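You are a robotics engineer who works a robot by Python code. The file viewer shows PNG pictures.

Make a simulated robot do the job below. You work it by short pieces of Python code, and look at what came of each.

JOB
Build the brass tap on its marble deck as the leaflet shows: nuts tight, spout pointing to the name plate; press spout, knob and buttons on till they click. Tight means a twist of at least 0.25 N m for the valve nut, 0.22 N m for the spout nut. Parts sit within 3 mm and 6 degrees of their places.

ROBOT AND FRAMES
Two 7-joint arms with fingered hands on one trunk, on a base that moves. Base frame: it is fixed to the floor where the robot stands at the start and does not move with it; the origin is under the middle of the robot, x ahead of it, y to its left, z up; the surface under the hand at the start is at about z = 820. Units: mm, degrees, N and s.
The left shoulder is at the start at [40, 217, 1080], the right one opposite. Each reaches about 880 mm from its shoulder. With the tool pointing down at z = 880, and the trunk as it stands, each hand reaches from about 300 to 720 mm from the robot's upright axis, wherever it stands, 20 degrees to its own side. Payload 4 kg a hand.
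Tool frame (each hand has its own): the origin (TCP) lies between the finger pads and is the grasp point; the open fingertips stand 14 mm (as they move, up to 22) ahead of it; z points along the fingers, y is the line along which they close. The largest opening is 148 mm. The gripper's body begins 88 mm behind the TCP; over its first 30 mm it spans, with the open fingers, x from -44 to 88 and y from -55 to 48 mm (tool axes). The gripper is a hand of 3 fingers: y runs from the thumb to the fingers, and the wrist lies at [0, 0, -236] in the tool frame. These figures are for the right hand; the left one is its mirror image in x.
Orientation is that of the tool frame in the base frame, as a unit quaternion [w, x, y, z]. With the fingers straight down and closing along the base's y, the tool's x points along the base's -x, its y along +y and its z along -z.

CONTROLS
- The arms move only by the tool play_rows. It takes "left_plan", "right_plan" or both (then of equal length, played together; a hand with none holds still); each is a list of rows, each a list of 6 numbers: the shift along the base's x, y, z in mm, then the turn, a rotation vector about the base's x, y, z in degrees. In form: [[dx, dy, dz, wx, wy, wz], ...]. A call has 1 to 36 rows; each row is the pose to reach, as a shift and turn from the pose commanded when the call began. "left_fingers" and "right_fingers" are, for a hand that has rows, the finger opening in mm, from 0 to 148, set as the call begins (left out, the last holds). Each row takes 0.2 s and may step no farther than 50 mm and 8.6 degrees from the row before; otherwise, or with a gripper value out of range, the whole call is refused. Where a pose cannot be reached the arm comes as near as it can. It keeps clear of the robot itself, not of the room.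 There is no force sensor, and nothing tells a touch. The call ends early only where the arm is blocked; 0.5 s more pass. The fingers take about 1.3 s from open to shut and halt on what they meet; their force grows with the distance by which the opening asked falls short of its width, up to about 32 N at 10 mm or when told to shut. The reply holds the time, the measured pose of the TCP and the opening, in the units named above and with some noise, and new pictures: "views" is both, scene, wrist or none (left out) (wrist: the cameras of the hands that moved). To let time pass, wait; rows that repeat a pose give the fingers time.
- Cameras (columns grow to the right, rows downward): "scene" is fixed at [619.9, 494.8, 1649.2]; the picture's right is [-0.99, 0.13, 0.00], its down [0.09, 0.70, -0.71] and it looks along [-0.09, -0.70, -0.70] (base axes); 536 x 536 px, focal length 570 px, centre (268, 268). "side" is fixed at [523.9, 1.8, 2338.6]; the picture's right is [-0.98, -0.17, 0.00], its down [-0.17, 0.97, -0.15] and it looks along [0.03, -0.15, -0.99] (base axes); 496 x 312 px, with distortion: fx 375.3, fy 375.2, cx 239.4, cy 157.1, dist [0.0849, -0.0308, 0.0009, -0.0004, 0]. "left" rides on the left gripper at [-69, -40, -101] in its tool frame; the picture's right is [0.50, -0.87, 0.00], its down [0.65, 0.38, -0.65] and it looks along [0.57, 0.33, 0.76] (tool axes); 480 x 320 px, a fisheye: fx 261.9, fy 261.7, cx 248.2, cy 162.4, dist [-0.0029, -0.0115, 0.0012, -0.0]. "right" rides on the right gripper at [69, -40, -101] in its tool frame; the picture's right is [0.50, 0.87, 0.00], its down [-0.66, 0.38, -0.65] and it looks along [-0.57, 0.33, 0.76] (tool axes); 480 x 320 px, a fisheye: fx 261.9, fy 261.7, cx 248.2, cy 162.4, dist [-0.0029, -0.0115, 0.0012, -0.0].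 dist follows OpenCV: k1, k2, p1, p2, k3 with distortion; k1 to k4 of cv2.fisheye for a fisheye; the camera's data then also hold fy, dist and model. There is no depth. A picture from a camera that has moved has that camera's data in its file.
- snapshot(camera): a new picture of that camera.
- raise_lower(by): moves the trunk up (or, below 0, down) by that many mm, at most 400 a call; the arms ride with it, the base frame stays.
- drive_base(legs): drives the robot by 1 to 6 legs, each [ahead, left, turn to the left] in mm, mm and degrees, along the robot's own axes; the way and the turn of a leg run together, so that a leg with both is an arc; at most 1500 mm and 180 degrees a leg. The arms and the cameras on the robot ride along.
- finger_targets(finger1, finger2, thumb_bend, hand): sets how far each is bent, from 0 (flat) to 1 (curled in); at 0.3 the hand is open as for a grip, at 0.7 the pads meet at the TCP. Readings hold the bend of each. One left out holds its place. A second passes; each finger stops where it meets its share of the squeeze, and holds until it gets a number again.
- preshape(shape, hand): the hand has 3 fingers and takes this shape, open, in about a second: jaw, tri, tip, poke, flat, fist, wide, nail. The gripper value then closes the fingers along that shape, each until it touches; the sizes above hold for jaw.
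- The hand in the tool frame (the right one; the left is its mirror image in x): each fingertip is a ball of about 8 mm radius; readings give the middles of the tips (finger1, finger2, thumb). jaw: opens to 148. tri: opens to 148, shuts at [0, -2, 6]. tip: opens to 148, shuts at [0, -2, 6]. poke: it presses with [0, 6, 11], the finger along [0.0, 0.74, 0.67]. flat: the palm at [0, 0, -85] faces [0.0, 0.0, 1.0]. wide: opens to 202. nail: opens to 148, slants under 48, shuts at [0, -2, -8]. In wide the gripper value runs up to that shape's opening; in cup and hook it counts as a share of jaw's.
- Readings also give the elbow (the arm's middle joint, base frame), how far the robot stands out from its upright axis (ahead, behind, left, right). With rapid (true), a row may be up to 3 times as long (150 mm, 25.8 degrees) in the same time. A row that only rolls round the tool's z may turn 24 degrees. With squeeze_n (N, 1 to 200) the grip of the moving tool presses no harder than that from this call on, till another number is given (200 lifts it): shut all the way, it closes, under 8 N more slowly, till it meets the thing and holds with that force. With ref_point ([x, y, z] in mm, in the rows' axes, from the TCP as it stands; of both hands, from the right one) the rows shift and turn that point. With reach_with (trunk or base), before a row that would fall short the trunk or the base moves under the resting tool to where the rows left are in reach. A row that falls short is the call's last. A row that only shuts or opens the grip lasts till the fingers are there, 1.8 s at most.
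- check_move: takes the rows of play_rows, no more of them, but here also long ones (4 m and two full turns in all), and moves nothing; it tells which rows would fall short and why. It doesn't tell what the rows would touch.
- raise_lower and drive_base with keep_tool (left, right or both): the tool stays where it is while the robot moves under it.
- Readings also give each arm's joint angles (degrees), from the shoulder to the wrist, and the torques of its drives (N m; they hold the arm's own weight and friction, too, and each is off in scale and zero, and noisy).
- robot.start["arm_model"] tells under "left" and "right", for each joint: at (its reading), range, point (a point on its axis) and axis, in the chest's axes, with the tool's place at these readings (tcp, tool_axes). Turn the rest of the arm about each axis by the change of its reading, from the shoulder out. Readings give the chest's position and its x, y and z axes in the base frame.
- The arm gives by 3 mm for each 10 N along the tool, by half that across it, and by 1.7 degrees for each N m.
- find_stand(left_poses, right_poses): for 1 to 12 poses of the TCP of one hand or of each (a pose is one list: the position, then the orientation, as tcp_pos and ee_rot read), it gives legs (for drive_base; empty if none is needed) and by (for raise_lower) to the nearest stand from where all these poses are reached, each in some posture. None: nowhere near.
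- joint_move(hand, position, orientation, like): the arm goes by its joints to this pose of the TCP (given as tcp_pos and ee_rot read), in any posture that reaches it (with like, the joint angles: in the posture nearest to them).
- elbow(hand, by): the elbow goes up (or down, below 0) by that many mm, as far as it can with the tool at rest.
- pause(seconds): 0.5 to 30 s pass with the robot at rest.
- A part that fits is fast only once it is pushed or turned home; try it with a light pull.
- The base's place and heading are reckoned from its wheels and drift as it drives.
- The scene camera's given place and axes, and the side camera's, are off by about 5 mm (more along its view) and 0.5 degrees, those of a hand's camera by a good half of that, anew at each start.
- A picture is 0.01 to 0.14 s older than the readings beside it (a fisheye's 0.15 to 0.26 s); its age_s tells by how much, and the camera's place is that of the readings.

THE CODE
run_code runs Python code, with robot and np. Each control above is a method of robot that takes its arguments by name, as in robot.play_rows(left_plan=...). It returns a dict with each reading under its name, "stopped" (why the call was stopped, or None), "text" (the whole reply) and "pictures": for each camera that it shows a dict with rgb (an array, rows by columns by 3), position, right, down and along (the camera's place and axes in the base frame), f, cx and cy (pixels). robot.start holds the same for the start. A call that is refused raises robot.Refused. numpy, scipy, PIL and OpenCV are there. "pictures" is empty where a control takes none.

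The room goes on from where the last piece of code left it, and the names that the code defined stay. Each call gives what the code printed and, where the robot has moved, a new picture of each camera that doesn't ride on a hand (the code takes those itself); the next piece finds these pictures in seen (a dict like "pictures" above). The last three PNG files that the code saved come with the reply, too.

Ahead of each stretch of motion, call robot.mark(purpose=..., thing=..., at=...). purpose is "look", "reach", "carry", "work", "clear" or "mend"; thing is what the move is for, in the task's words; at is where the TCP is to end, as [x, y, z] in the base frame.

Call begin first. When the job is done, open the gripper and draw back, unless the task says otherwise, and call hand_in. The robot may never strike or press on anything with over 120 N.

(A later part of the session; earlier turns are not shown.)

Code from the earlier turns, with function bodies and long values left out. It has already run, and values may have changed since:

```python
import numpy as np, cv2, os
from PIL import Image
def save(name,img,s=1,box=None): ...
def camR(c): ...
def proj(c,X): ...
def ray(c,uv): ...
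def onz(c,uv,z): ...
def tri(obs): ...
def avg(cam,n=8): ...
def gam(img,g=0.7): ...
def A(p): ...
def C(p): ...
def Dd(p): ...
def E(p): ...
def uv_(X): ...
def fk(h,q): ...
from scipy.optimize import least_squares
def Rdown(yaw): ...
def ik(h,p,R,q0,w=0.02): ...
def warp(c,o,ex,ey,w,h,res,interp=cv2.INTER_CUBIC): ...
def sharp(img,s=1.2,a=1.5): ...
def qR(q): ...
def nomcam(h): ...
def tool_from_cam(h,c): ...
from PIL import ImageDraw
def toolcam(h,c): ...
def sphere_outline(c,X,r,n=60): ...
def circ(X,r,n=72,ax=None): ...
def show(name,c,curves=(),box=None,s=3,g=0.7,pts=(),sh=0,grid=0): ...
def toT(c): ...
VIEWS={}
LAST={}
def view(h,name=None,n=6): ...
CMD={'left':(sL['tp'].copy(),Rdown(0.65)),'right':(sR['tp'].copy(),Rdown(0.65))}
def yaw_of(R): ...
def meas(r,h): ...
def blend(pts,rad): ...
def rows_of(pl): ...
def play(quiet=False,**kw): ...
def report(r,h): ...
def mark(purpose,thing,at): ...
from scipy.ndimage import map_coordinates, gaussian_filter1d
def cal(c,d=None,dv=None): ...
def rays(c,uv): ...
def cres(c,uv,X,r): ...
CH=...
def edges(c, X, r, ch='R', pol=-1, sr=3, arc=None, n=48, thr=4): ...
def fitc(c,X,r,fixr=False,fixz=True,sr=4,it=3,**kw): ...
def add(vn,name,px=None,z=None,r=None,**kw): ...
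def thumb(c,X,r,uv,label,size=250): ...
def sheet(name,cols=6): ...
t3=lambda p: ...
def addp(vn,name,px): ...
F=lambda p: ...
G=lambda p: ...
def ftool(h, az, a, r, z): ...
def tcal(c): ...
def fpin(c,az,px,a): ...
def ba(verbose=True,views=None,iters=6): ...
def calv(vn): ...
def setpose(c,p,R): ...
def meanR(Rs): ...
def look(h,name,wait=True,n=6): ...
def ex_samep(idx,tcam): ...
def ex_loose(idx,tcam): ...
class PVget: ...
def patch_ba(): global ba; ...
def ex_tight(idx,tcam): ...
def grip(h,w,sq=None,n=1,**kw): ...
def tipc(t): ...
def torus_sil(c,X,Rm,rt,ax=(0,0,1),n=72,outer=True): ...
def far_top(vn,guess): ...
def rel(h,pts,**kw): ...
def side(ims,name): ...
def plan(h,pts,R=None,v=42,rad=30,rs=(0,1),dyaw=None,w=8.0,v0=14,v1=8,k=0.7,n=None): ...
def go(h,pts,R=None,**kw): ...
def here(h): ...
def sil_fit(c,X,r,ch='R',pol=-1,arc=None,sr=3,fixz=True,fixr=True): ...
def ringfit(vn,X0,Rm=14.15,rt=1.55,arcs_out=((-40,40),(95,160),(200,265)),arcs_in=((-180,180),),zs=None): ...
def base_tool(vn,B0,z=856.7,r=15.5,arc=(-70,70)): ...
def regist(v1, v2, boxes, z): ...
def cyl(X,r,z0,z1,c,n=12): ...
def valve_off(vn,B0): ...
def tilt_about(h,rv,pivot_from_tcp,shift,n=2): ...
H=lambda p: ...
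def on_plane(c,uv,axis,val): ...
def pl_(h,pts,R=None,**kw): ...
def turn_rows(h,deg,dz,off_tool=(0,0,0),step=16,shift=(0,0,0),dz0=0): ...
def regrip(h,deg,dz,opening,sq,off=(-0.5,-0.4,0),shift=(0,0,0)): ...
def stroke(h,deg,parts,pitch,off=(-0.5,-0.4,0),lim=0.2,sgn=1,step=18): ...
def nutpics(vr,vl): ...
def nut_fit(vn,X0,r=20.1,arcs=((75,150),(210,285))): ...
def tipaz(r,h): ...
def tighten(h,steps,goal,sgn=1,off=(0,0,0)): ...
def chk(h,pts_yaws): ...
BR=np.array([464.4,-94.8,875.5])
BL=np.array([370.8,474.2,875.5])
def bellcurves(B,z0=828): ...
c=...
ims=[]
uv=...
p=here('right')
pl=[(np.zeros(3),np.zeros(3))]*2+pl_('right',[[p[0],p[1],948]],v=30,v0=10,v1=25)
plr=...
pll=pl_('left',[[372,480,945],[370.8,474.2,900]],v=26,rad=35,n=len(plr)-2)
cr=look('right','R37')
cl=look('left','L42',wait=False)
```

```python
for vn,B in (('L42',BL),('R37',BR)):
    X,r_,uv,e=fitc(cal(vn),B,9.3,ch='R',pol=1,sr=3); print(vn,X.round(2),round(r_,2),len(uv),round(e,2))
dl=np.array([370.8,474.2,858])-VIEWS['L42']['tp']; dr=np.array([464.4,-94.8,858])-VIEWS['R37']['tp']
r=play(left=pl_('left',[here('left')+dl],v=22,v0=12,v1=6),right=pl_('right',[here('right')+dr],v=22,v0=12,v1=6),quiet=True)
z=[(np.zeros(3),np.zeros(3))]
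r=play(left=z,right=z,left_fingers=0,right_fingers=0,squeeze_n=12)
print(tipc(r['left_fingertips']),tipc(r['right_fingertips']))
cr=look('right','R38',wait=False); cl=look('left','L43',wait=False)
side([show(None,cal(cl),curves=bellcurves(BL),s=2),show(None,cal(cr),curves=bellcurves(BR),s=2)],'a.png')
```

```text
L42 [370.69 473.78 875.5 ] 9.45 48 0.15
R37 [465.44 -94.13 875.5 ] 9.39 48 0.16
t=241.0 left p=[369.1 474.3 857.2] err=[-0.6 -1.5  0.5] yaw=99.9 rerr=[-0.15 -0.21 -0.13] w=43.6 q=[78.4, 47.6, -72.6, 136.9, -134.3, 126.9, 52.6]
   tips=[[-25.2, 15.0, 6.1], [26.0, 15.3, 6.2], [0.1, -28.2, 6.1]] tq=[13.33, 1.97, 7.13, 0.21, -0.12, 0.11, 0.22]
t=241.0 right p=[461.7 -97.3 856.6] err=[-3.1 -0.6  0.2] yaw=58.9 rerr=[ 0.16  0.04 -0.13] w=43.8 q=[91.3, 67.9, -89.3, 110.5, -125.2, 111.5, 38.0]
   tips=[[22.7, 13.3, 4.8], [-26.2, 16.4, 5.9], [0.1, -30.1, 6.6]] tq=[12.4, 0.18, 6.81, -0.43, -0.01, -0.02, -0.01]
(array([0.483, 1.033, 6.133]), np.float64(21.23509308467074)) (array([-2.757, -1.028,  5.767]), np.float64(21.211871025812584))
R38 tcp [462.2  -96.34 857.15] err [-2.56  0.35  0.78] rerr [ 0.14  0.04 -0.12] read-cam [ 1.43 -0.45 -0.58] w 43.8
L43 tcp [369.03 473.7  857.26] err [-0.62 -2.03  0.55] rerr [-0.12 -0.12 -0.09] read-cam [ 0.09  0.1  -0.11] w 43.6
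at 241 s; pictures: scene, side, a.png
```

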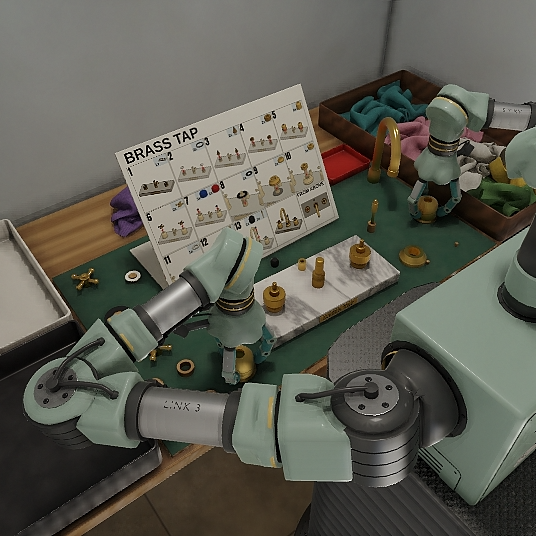

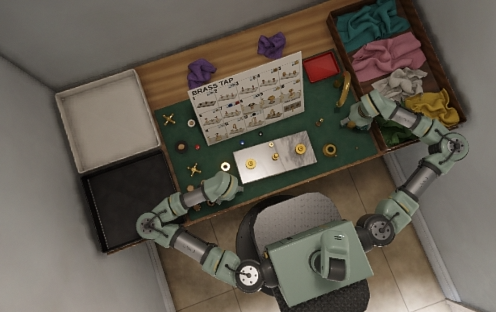

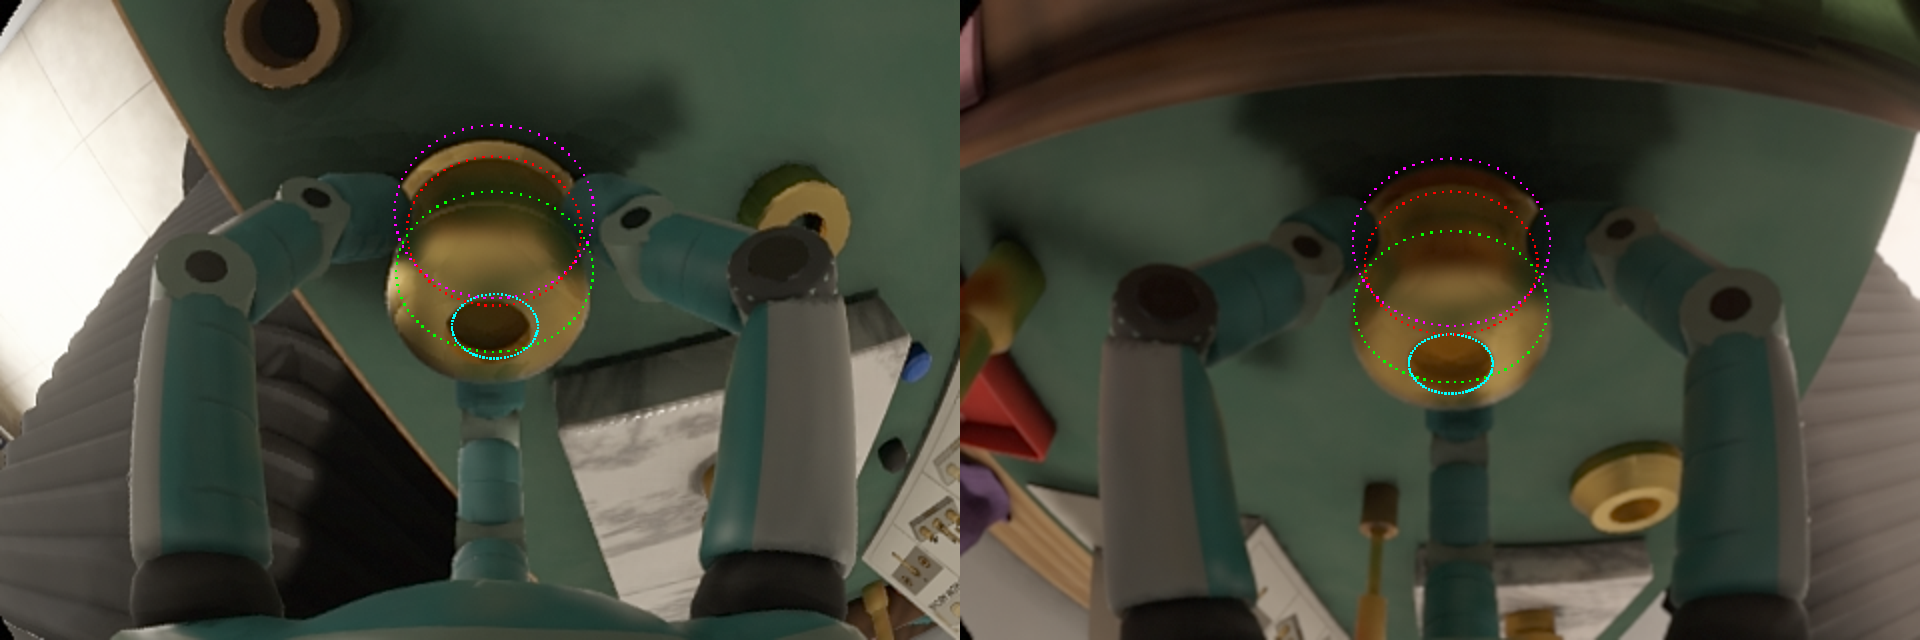

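```python
VL=np.array([431.4,353.7]); VR=np.array([421.6,150.0])
mark('carry','bells',[VL[0],VL[1],886])
pL=here('left'); pR=here('right')
plr=pl_('right',[[pR[0],pR[1],900],[425,-95,955],[415,-40,965],[420,55,965]],v=34,v0=10,v1=8,rad=30)
pll=pl_('left',[[pL[0],pL[1],905],[385,445,968],[VL[0],VL[1],968],[VL[0],VL[1],955]],v=34,v0=10,v1=8,rad=28)
r=play(left=pll,right=plr)
cl=look('left','L44')
print(tipc(LAST['r']['left_fingertips']))
show('a.png',cal(cl),curves=[circ([*VL,856.7],15.5),circ([*VL,891.5],20),circ([*VL,873.5],20)],s=2)
```

```text
t=243.6 left p=[432.2 354.2 954.4] err=[ 1.5 -1.1  0.2] yaw=99.9 rerr=[-0.15 -0.21 -0.13] w=43.9 q=[93.3, 24.4, -72.2, 114.5, -129.4, 134.4, 51.5]
   tips=[[-25.2, 15.0, 6.1], [25.9, 15.6, 6.3], [0.1, -28.2, 6.1]] tq=[17.46, 0.46, 7.78, -1.26, -0.17, -0.01, 0.13]
t=243.6 right p=[416.9  54.2 965.7] err=[-4.3 -1.3  2.1] yaw=58.9 rerr=[ 0.06  0.1  -0.13] w=42.6 q=[100.4, 50.3, -78.3, 123.4, -119.4, 128.4, 61.4]
   tips=[[23.4, 14.4, 5.0], [-27.0, 15.7, 5.7], [0.1, -30.1, 6.6]] tq=[14.37, -1.63, 6.3, -1.7, 0.05, -0.05, -0.04]
L44 tcp [432.33 353.92 953.86] err [ 1.63 -1.38 -0.34] rerr [-0.16 -0.12  0.06] read-cam [ 0.52 -0.17  0.39] w 43.9
(array([0.517, 1.053, 6.167]), np.float64(21.255807788135296))
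at 244 s; pictures: scene, side, a.png
```

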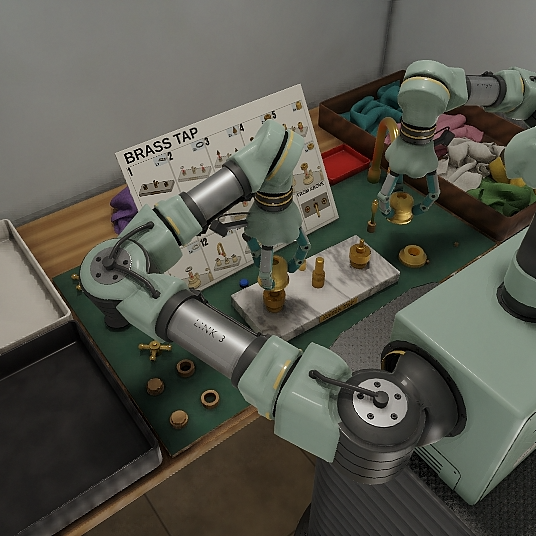

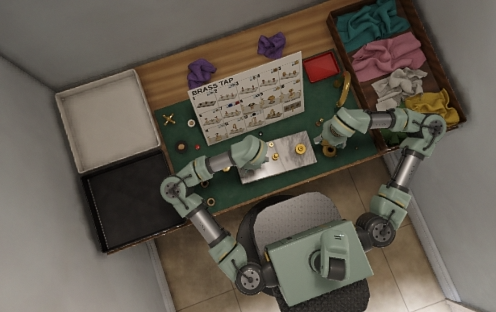

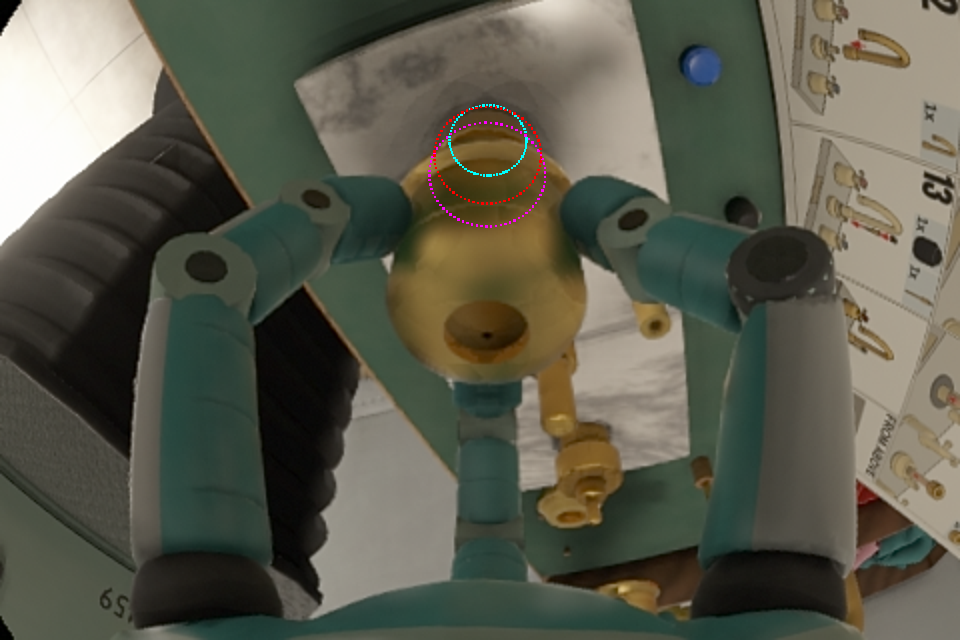

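```python
def bell_fit(vn,ztop=18.2):
    c=cal(vn); tp=VIEWS[vn]['tp']
    H,rh,uv,e=fitc(c,tp+[0,0,ztop],9.4,ch='R',pol=1,sr=6,it=4); 
    H2,_,uv2,e2=fitc(c,H,9.4,ch='R',pol=1,sr=3,fixr=True,fixz=False)
    Rm,rr,uv3,e3=fitc(c,tp+[0,0,ztop-47.5+3],27.5,ch='RB',sr=4,arc=(-45,45),fixr=True,n=96)
    print(vn,'hole',(H-tp).round(2),round(rh,2),round(e,2),'free z',(H2-tp).round(2),'rim',(Rm-tp).round(2),len(uv3),round(e3,2))
    return H,Rm
ims=[]
for vn in ('L43','L44'):
    H,Rm=bell_fit(vn); c=cal(vn)
    cv=[circ(H,9.4),circ(Rm,27.5)]
    if vn=='L44':
        B=base_tool(vn,VL,arc=(-60,60)); print('base',B.round(2),(B+VIEWS[vn]['tp']).round(2)); cv.append(circ(B+VIEWS[vn]['tp'],15.5))
    ims.append(show(None,c,curves=cv,box=(180,40,310,200),s=6,sh=0.7))
side(ims,'a.png')
s=view('scene','S7'); c=cal('S7'); uv=proj(c,[*VL,910]); tp=VIEWS['L44']['tp']
show('b.png',c,curves=[circ(H,9.4),circ([H[0],H[1],tp[2]-26.3],27.5),circ([*VL,891.5],20),circ([*VL,856.7],15.5)],box=(uv[0]-35,uv[1]-40,uv[0]+35,uv[1]+35),s=11,sh=0.7)
```

```text
L43 hole [ 0.5   1.46 18.2 ] 7.88 0.44 free z [ -4.68 -11.87   1.84] rim [ -0.34  -0.55 -26.3 ] 25 0.19
L44 hole [ 0.19  1.75 18.2 ] 8.22 0.45 free z [-3.64 -8.07  6.07] rim [ -0.14  -0.33 -26.3 ] 13 0.31
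base [ -2.11  -1.27 -97.16] [430.22 352.65 856.7 ]
at 244 s; pictures: a.png, b.png
```

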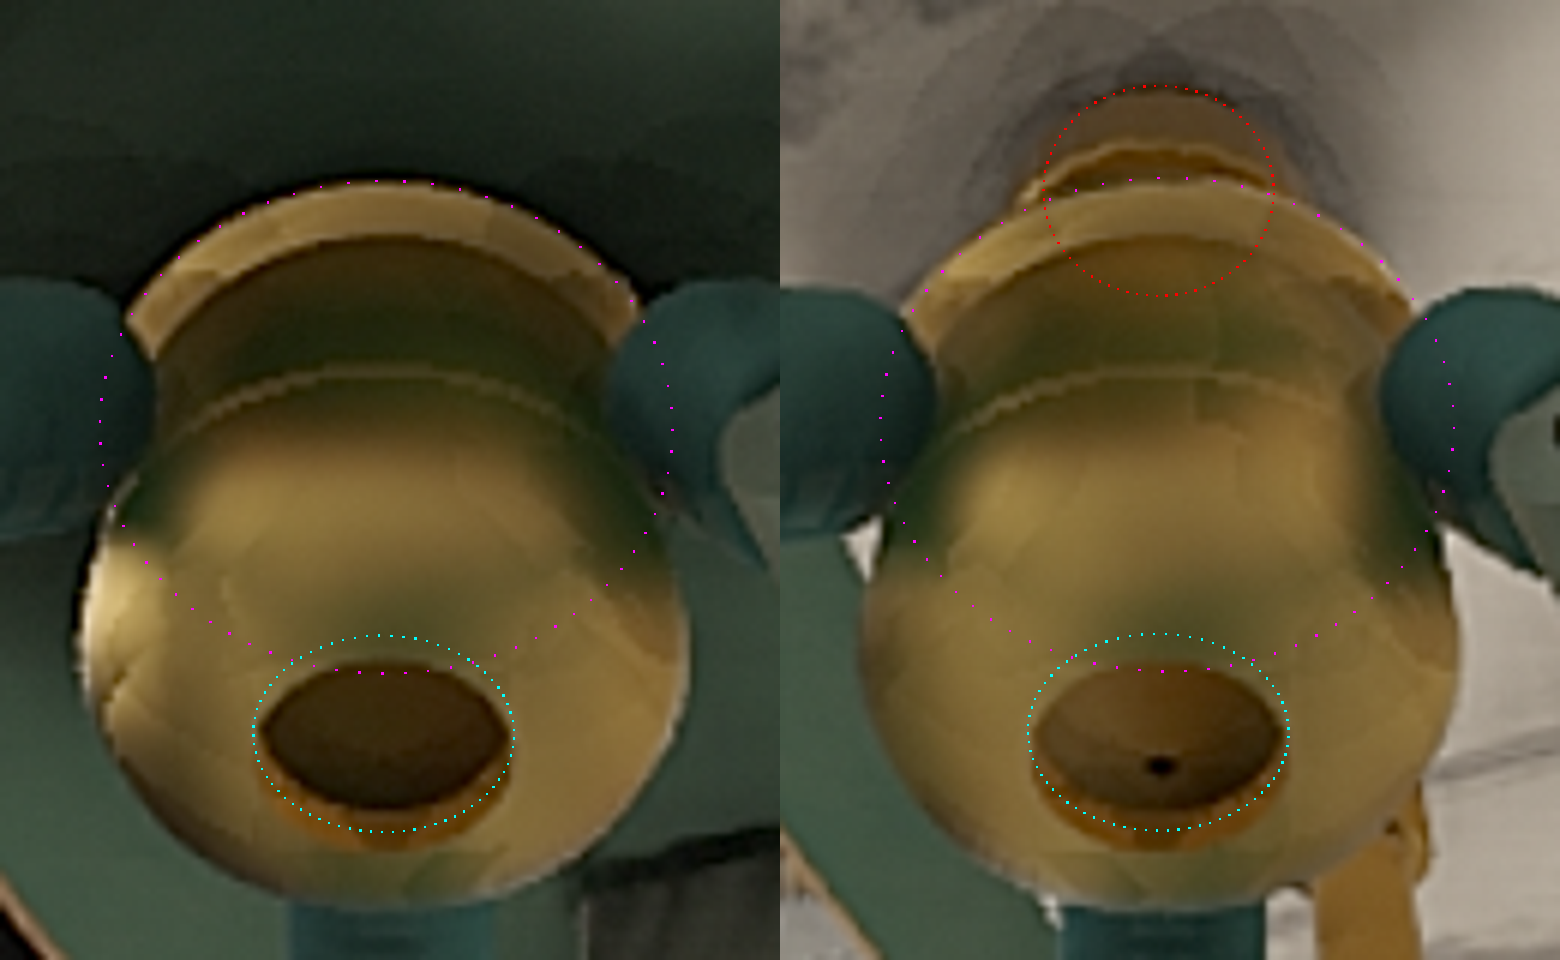

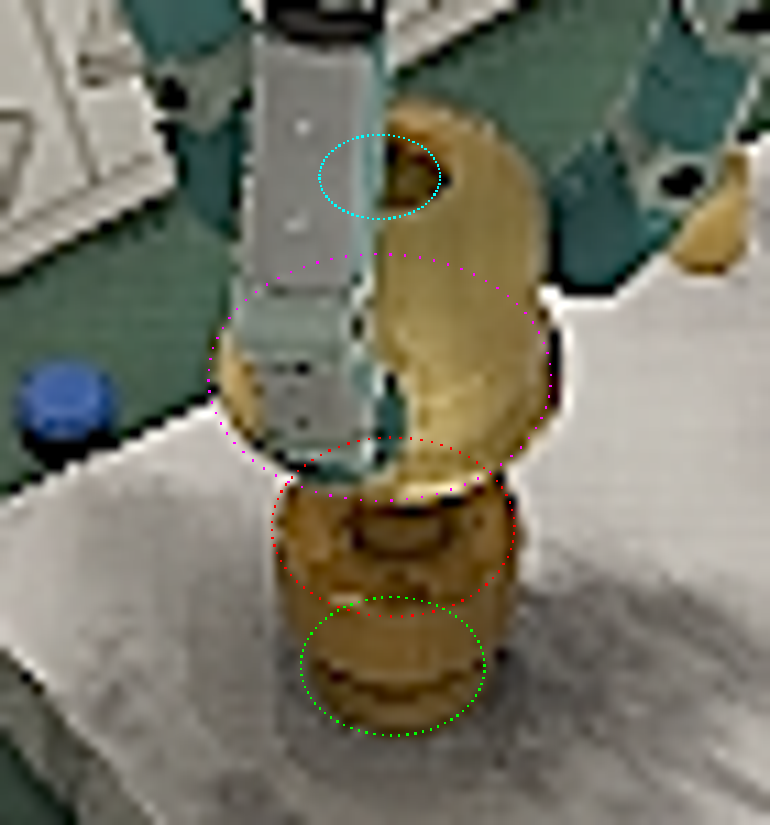

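```python
r=rel('left',[[-1.0,-0.3,-12],[-1.0,-0.3,-60]],v=16,v0=10,v1=5,rad=5)
cl=look('left','L45'); c=cal(cl); tp=cl['tp']
print(tipc(LAST['r']['left_fingertips']))
show('a.png',c,curves=[circ(tp+[-0.6,-0.5,18.2],9.4),circ([tp[0]-0.6,tp[1]-0.5,918],4),circ(tp+[-0.3,-0.4,-26.3],27.5)],box=(180,40,310,200),s=6,sh=0.7)
```

```text
t=246.1 left p=[429.7 354.3 895.4] err=[ 0.  -0.7  1.2] yaw=100.0 rerr=[-0.15 -0.21  0.02] w=43.5 q=[86.3, 25.3, -75.2, 117.7, -133.9, 129.5, 55.0]
   tips=[[-25.2, 15.0, 6.1], [25.9, 15.6, 6.3], [0.1, -28.2, 6.1]] tq=[17.54, 0.64, 7.85, 0.02, 0.1, 0.3, 0.18]
L45 tcp [430.19 353.49 895.52] err [ 0.49 -1.51  1.32] rerr [-0.14 -0.17  0.04] read-cam [-0.69  0.59 -0.2 ] w 42.7
(array([-0.261,  1.376,  5.933]), np.float64(21.777803164252816))
at 247 s; pictures: scene, side, a.png
```

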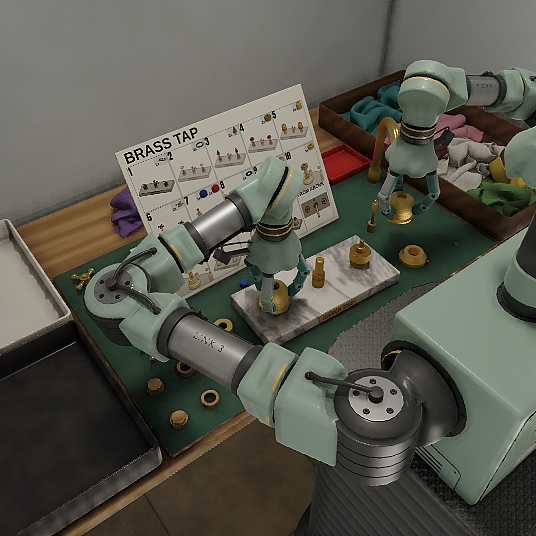

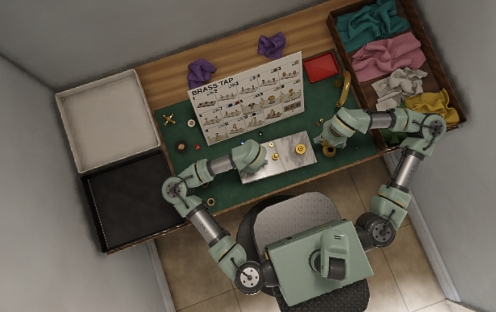

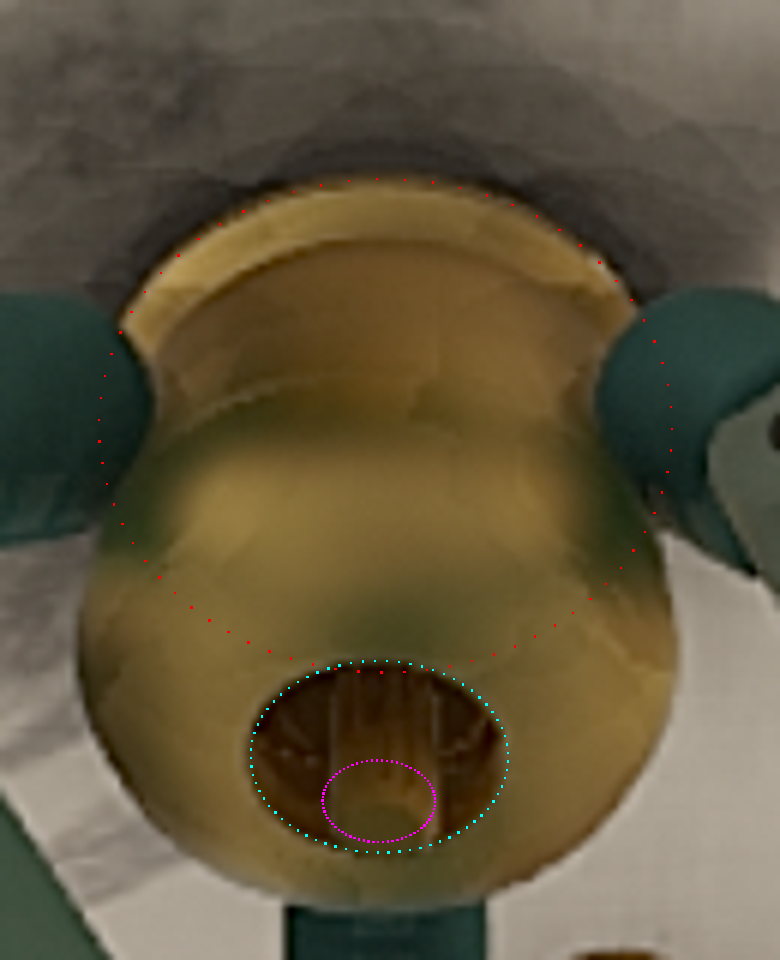

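```python
r=rel('left',[[0.4,-0.15,-3],[0.4,-0.15,-10.8]],v=5,v0=5,v1=3,rad=1)
cl=look('left','L46'); c=cal(cl); tp=cl['tp']
print(tipc(LAST['r']['left_fingertips']),LAST['r']['left_joint torques'])
show('a.png',c,curves=[circ(tp+[-0.6,-0.5,18.2],9.4),circ([tp[0]-0.6,tp[1]-0.5,920],4),circ(tp+[-0.3,-0.4,-26.3],27.5)],box=(180,40,310,200),s=6,sh=0.7)
```

```text
t=247.5 left p=[431.6 353.7 885.2] err=[ 1.5 -1.2  1.8] yaw=100.0 rerr=[-0.15 -0.21  0.02] w=42.7 q=[85.2, 25.4, -75.8, 118.1, -134.7, 128.7, 55.5]
   tips=[[-26.2, 16.0, 6.5], [25.9, 15.6, 6.3], [-0.5, -28.9, 5.7]] tq=[15.72, 0.73, 6.91, 0.39, 0.26, 0.33, 0.2]
L46 tcp [430.5  353.73 885.41] err [ 0.4  -1.12  2.01] rerr [-0.16 -0.16 -0.02] read-cam [ 1.64 -0.87 -0.35] w 42.7
(array([0.876, 0.365, 6.2  ]), np.float64(21.297007215631773)) [15.8, 0.16, 6.59, 0.12, 0.42, 0.48, 0.19]
at 248 s; pictures: scene, side, a.png
```

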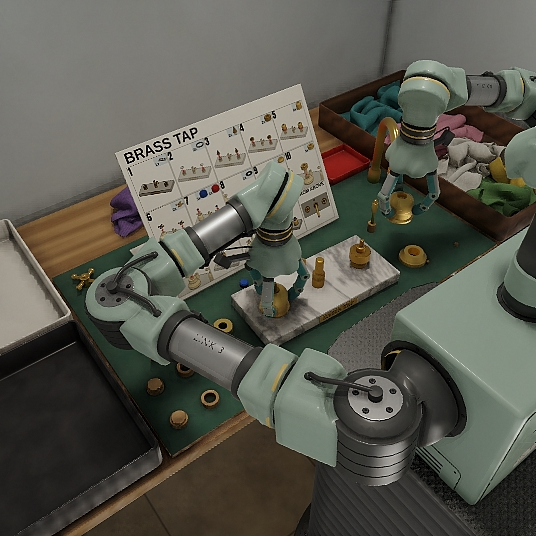

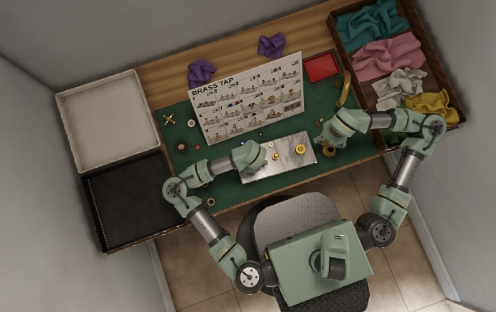

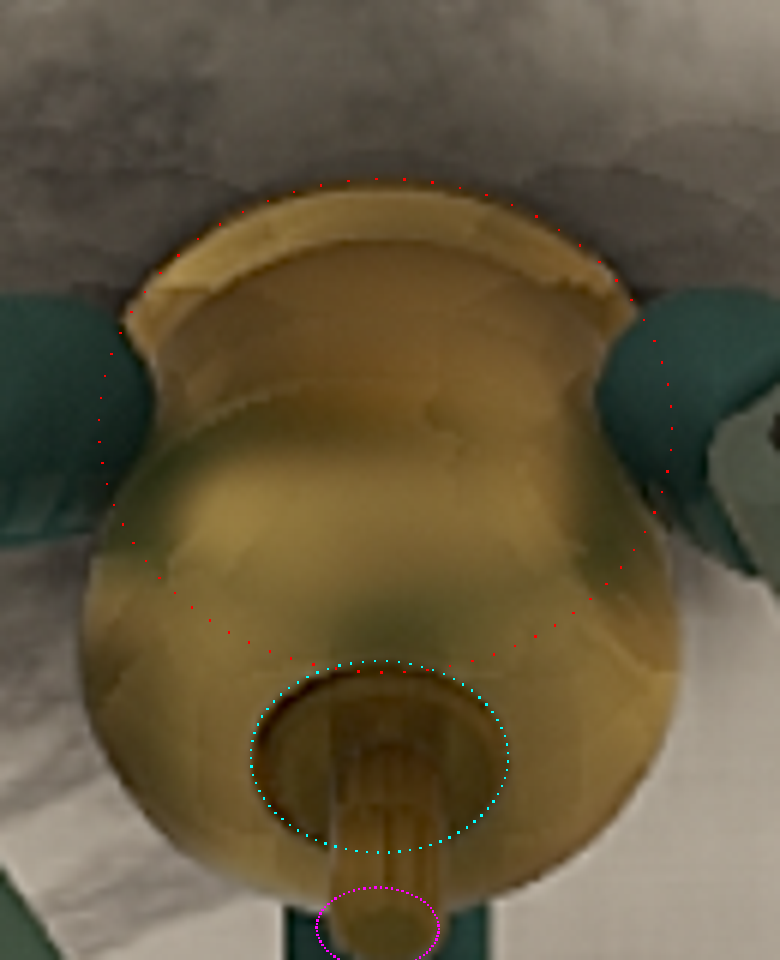

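```python
HB=np.array([488.5,571.5,845])
lst=[]
for vn,v in VIEWS.items():
    if v['cam'] in('left','right'):
        cc=cal(vn); d=np.linalg.norm(HB-cc['position']); uv=proj(cc,HB); fr=(HB-cc['position'])@cc['along']
        if d<330 and fr>0 and 25<uv[0]<455 and 25<uv[1]<295: lst.append(vn); print(vn,round(d),uv.round(),cc['position'].round())
ims=[]
for vn in lst:
    cc=cal(vn); uv=proj(cc,HB); d=np.linalg.norm(HB-cc['position']); hw=int(45*262/d)
    im=show(None,cc,box=(uv[0]-hw,uv[1]-hw,uv[0]+hw,uv[1]+hw),s=120/hw,sh=0.7).resize((240,240)); ImageDraw.Draw(im).text((3,3),vn,fill='yellow'); ims.append(im)
W_=7; im=Image.new('RGB',(240*W_,240*((len(ims)+W_-1)//W_)))
for i,t in enumerate(ims): im.paste(t,(240*(i%W_),240*(i//W_)))
im.save('a.png')
```

```text
L8 173 [332.  32.] [ 450.  620. 1006.]
L9 136 [355.  49.] [450. 619. 966.]
L10 145 [346.  42.] [451. 618. 977.]
L20 140 [348.  45.] [451. 618. 972.]
L21 140 [348.  45.] [451. 618. 971.]
L30 244 [364.  53.] [ 413.  661. 1059.]
L31 243 [364.  53.] [ 414.  662. 1058.]
L32 243 [364.  53.] [ 414.  661. 1058.]
L33 243 [364.  53.] [ 414.  661. 1058.]
L34 244 [364.  53.] [ 414.  661. 1059.]
L35 243 [364.  53.] [ 414.  661. 1059.]
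L36 244 [363.  53.] [ 414.  662. 1059.]
L37 244 [364.  53.] [ 414.  662. 1059.]
R21 329 [384. 242.] [347. 313. 991.]
L38 244 [364.  54.] [ 413.  663. 1059.]
R22 329 [384. 241.] [346. 313. 990.]
L39 244 [364.  54.] [ 413.  662. 1059.]
R23 329 [383. 244.] [346. 313. 989.]
L40 245 [365.  54.] [ 413.  663. 1059.]
R24 317 [435. 210.] [331. 340. 993.]
L41 245 [366.  52.] [ 411.  662. 1059.]
at 248 s; pictures: a.png
```

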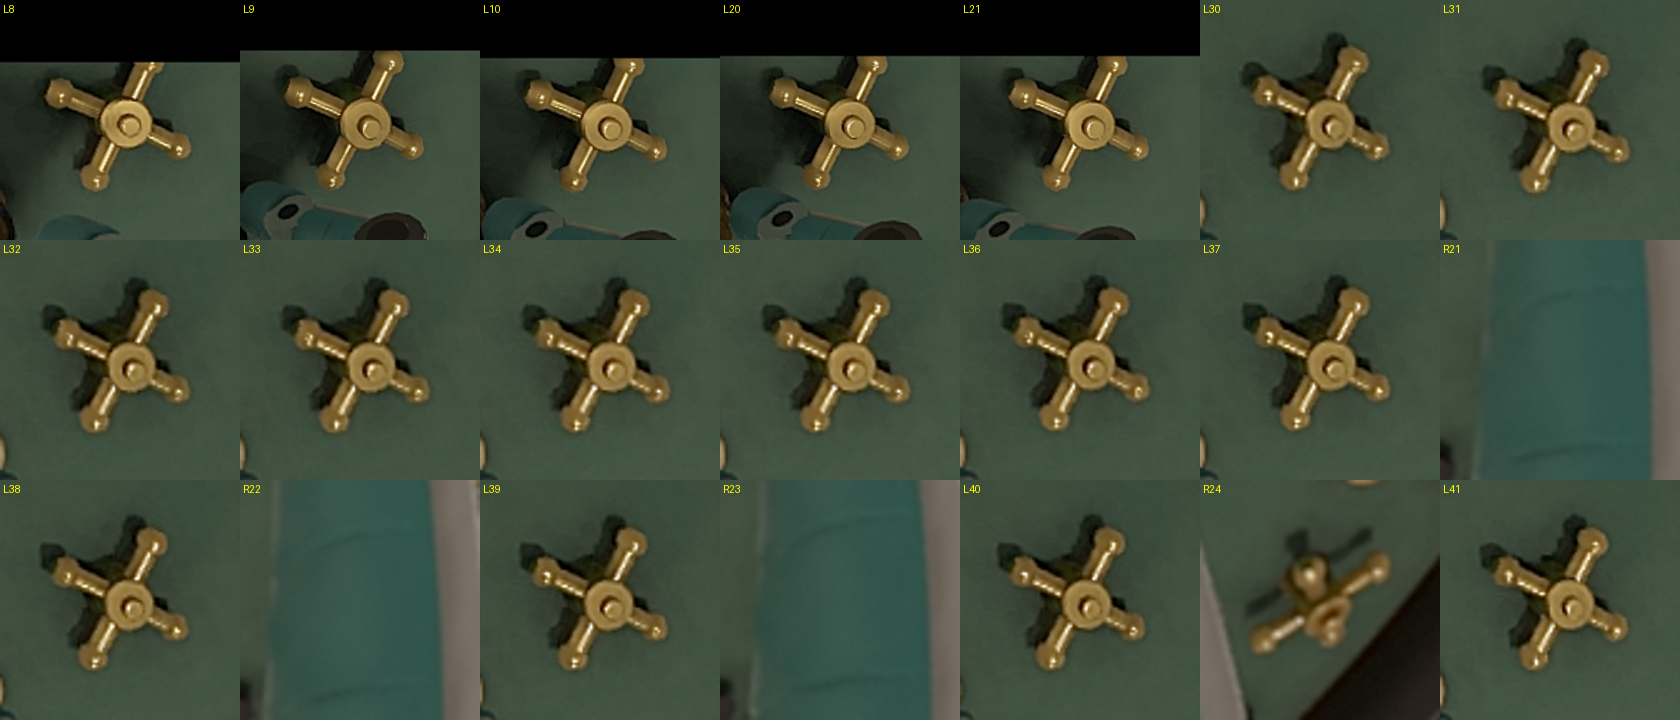

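```python
def handle_curves(c,C,ang,zb=845,R=24.5,rb=5.2,ztop=851,rh=9,zpeg=857,rp=3.6,z0=828):
    cv=[]
    b=np.vstack([sphere_outline(c,[C[0]+R*np.cos(np.radians(ang+90*k)),C[1]+R*np.sin(np.radians(ang+90*k)),zb],rb,n=24) for k in range(4)])
    return [b,circ([C[0],C[1],ztop],rh,36),circ([C[0],C[1],zpeg],rp,18),circ([C[0],C[1],z0],rh,36)]
ims=[]
for vn in ('L9','L41','R24','S7'):
    cc=cal(vn); uv=proj(cc,HB); d=np.linalg.norm(HB-cc['position']); hw=int(42*cc['f']/d)
    im=show(None,cc,curves=handle_curves(cc,HB,51),box=(uv[0]-hw,uv[1]-hw,uv[0]+hw,uv[1]+hw),s=330/hw,sh=0.7); ims.append(im)
side(ims[:2],'a.png'); side(ims[2:],'b.png')
```

```text
at 248 s; pictures: a.png, b.png
```

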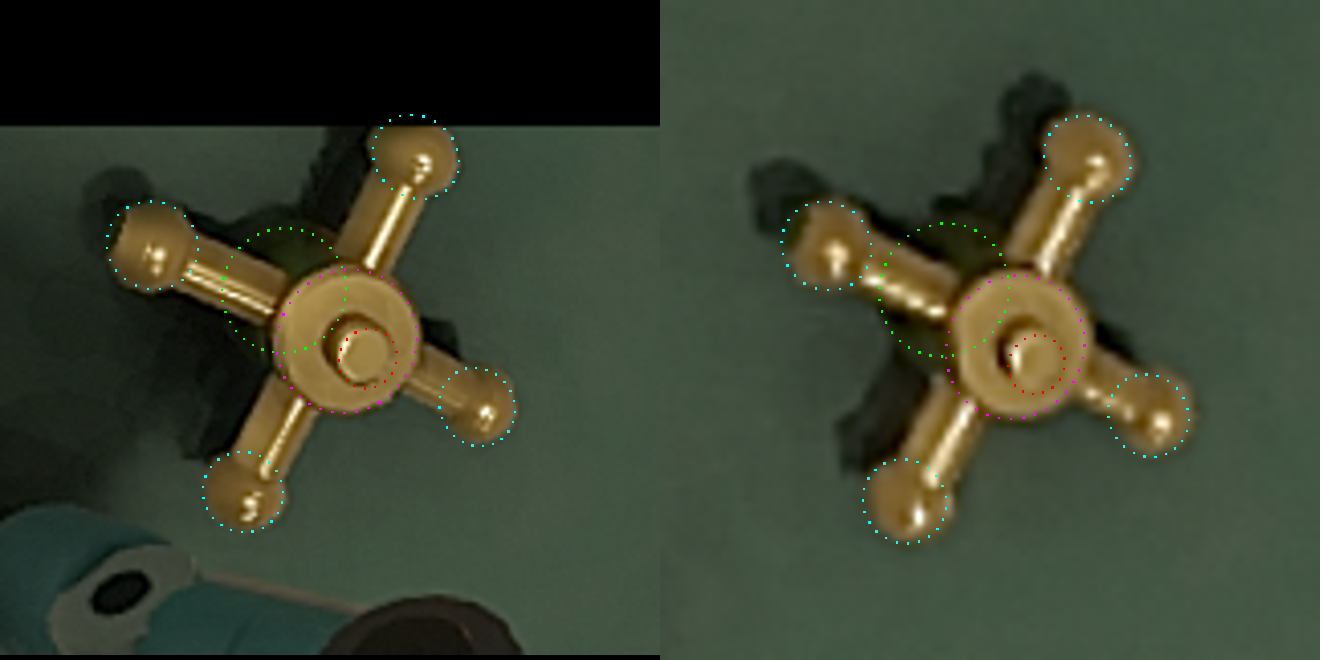

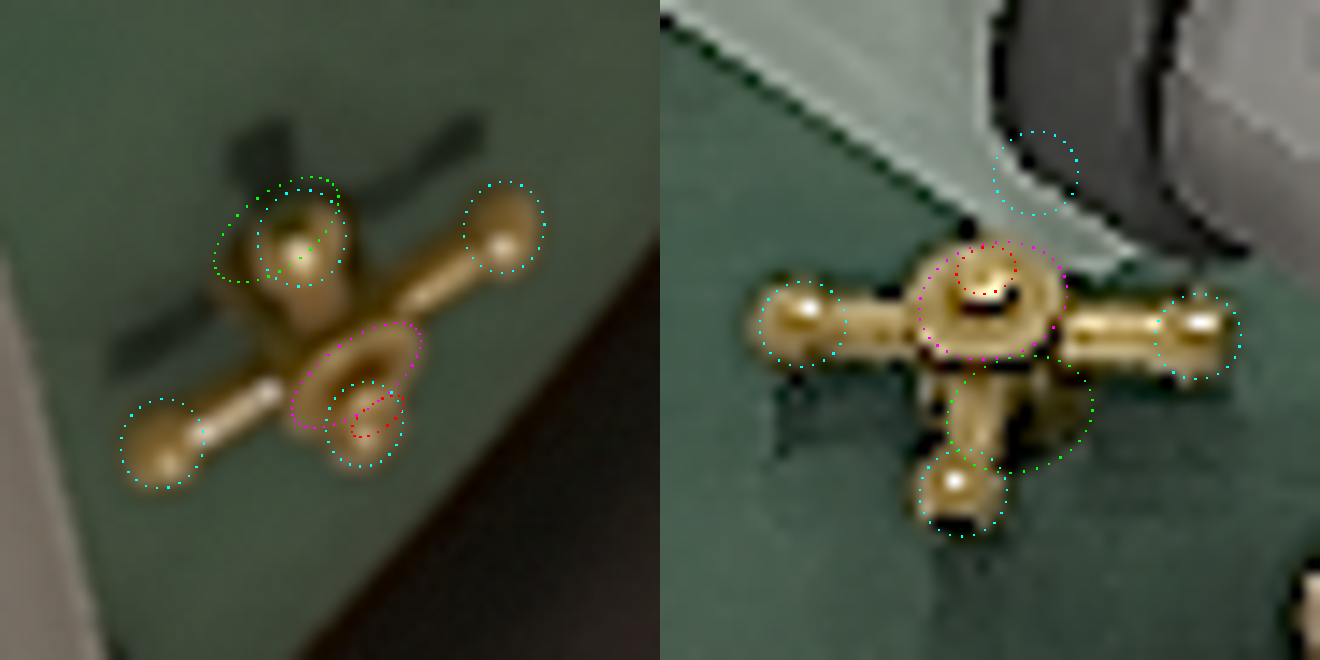

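```python
def uvec(a): return np.array([np.cos(np.radians(a)),np.sin(np.radians(a)),0])
mark('clear','left bell',[431,354,945])
p=here('left')
pl=[(np.zeros(3),np.zeros(3))]*2+pl_('left',[[p[0],p[1],943]],v=30,v0=10,v1=25)
r=play(left=pl,left_fingers=60,quiet=True)
TB=HB+12.6*uvec(186)
mark('carry','right bell',[VR[0],VR[1],886])
pll=pl_('left',[[p[0]+3,p[1]+20,952],[TB[0],TB[1]-10,935],[TB[0],TB[1],885]],dyaw=-4,v=42,v0=25,rad=40)
ob=CMD['right'][1]@np.array([-2.3,-0.7,0]); print(ob)
plr=pl_('right',[[VR[0]-ob[0]+1.5,VR[1]-ob[1],965],[VR[0]-ob[0]+1.5,VR[1]-ob[1],955]],v=24,rad=8,n=len(pll))
r=play(left=pll,right=plr)
cr=look('right','R39'); cl=look('left','L47',wait=False)
side([show(None,cal(cl),curves=handle_curves(cal(cl),HB,51),s=2),show(None,cal(cr),curves=[circ([*VR,856.7],15.5)],s=2)],'a.png')
```

```text
[1.785 1.611 0.   ]
t=253.7 left p=[475.4 570.2 885.3] err=[ 0.2 -1.5  1.1] yaw=96.3 rerr=[-0.22  0.05  0.25] w=59.2 q=[88.7, 55.5, -80.8, 111.3, -129.1, 120.7, 20.3]
   tips=[[-32.5, 19.1, 6.1], [34.0, 19.0, 6.1], [0.3, -38.3, 6.1]] tq=[15.45, 0.05, 7.82, -0.7, -0.13, 0.11, 0.19]
t=253.7 right p=[420.1 146.8 955.6] err=[-2.4 -2.1  2. ] yaw=58.9 rerr=[ 0.06  0.1  -0.13] w=43.3 q=[96.8, 35.2, -76.7, 121.3, -121.3, 126.9, 74.8]
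   tips=[[22.8, 12.8, 5.2], [-27.1, 15.1, 5.8], [0.1, -30.1, 6.6]] tq=[17.17, -0.02, 6.22, -1.81, 0.02, -0.01, -0.11]
R39 tcp [420.75 147.95 955.31] err [-1.77 -0.94  1.71] rerr [ 0.06  0.07 -0.11] read-cam [ 1.4  -0.87  0.81] w 43.3
L47 tcp [476.19 569.63 885.29] err [ 0.92 -2.15  1.09] rerr [-0.22  0.09  0.29] read-cam [-1.54  0.72 -0.65] w 59.2
at 254 s; pictures: scene, side, a.png
```

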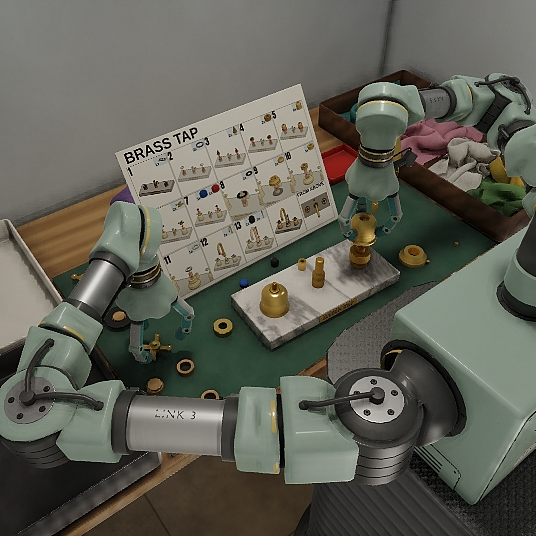

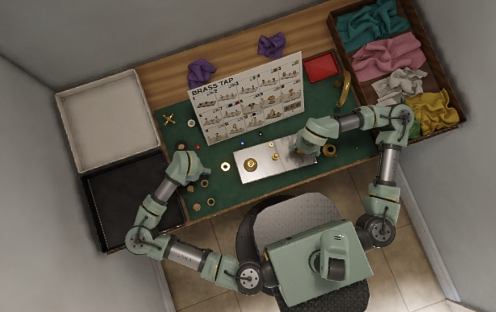

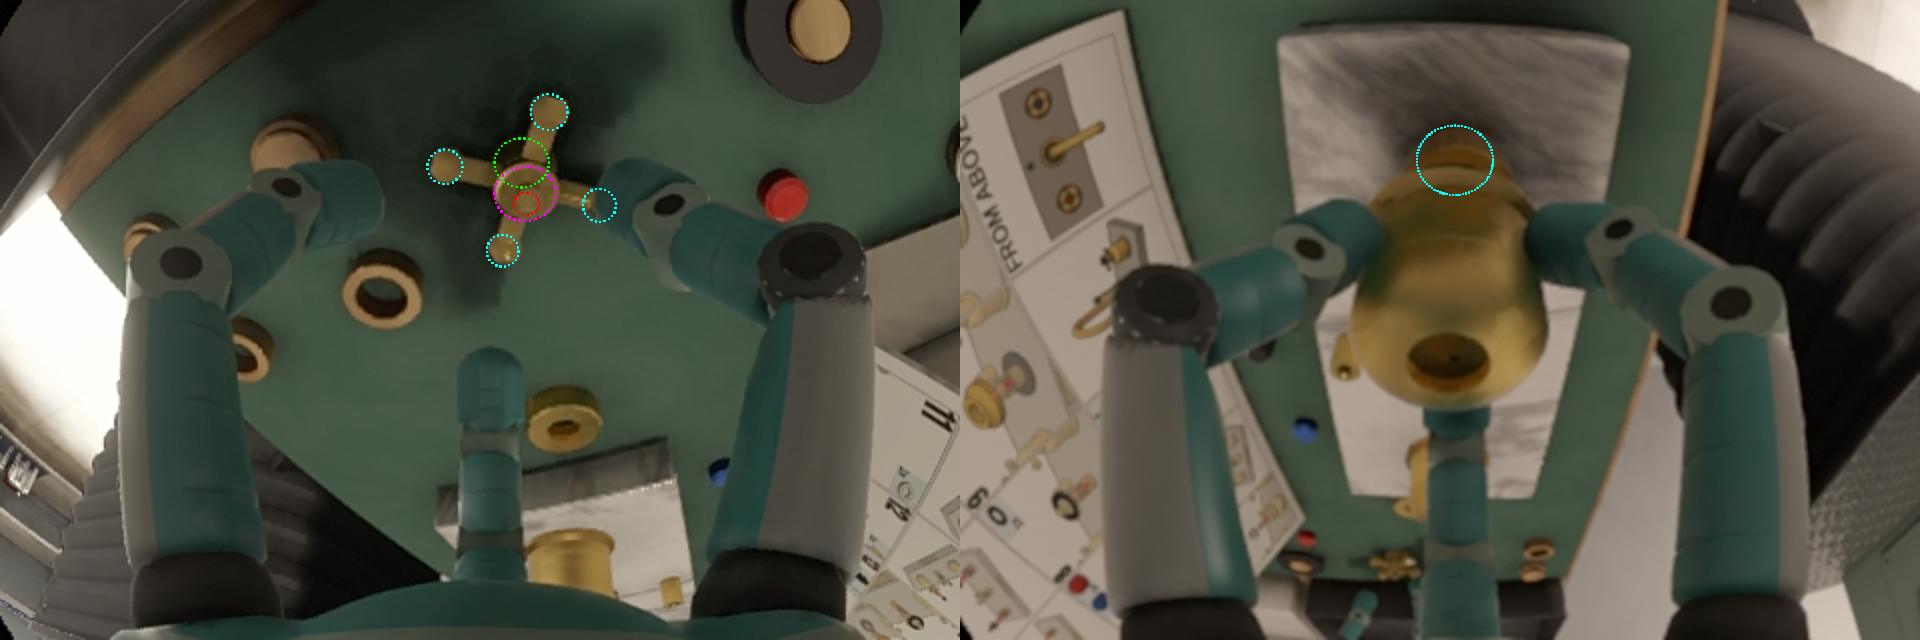

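```python
ims=[]
for vn in ('R38','R39'):
    c=cal(vn); tp=VIEWS[vn]['tp']
    o=VIEWS[vn]['tR']@np.array([-2.4,-0.9,0])
    Rm,rr,uv3,e3=fitc(c,tp+[o[0],o[1],-26.3],27.5,ch='RB',sr=4,arc=(-45,45),fixr=True,n=96); print(vn,'rim',(Rm-tp).round(2),e3,'tips',o.round(2))
    cv=[circ(tp+[o[0],o[1],18.2],9.4),circ(Rm,27.5)]
    if vn=='R39':
        B=base_tool(vn,VR,arc=(-60,60)); print('base',B.round(2),(B+tp).round(2)); cv.append(circ(B+tp,15.5))
    ims.append(show(None,c,curves=cv,box=(185,55,315,215),s=6,sh=0.7))
side(ims,'a.png')
def sph_edges(c,X,r,ch='RB',sr=2.5,n=24,thr=3,pol=-1):
    P=sphere_outline(c,X,r,n=n+1)[:-1]; a=proj(c,P); m=proj(c,X); nn=a-m; nn/=np.linalg.norm(nn,axis=1,keepdims=True)
    img=np.asarray(c['rgb'],float)@np.array(CH[ch],float); s=np.arange(-sr-2,sr+2.01,0.1); out=[]
    for i in range(len(a)):
        p=a[i]+s[:,None]*nn[i]-0.5
        g=gaussian_filter1d(map_coordinates(img,[p[:,1],p[:,0]],order=1,mode='nearest'),6,order=1)*10*pol
        j=np.argmax(np.where(np.abs(s)<=sr,g,-1e9))
        if g[j]>thr and abs(s[j])<sr-0.05: out.append(a[i]+s[j]*nn[i])
    return np.array(out).reshape(-1,2)
def sph_res(c,uv,X,r):
    d=np.array([ray(c,u) for u in uv]); w=X-c['position']; return np.linalg.norm(np.cross(d,w),axis=1)-r
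def ball_fit(c,X,r=5.2,it=3,sr=3):
    X=np.array(X,float)
    for k in range(it):
        uv=sph_edges(c,X,r,sr=sr if k==0 else 1.8)
        if len(uv)<6: return X,0,9
        s=least_squares(lambda p:sph_res(c,uv,np.array([p[0],p[1],X[2]]),r),X[:2],loss='cauchy',f_scale=0.2); X=np.r_[s.x,X[2]]
    return X,int((np.abs(s.fun)<0.4).sum()),float(np.median(np.abs(s.fun)))
c=cal('L47')
for k in range(4): print(k,ball_fit(c,HB+24.5*uvec(51+90*k)))
print(fitc(c,[HB[0],HB[1],851],9,ch='R',sr=3)[:2])
show('b.png',c,curves=handle_curves(c,HB,51),box=(200,35,320,145),s=8,sh=0.7)
```

```text
R38 rim [  2.36   1.3  -26.3 ] 0.22463509782958252 tips [2.01 1.59 0.  ]
R39 rim [  3.94   1.4  -26.3 ] 0.4059676014480006 tips [ 2.01  1.59 -0.  ]
base [ -0.6    2.24 -98.61] [420.15 150.19 856.7 ]
0 (array([503.999, 590.602, 845.   ]), 15, 0.11316863224848639)
1 (array([470.439, 586.648, 845.   ]), 17, 0.12447050621827938)
2 (array([474.363, 553.329, 845.   ]), 18, 0.11925452715995721)
3 (array([507.202, 557.82 , 845.   ]), 4, 0.6037921851467445)
(array([489.282, 571.935, 851.   ]), np.float64(9.466115599378819))
at 254 s; pictures: a.png, b.png
```

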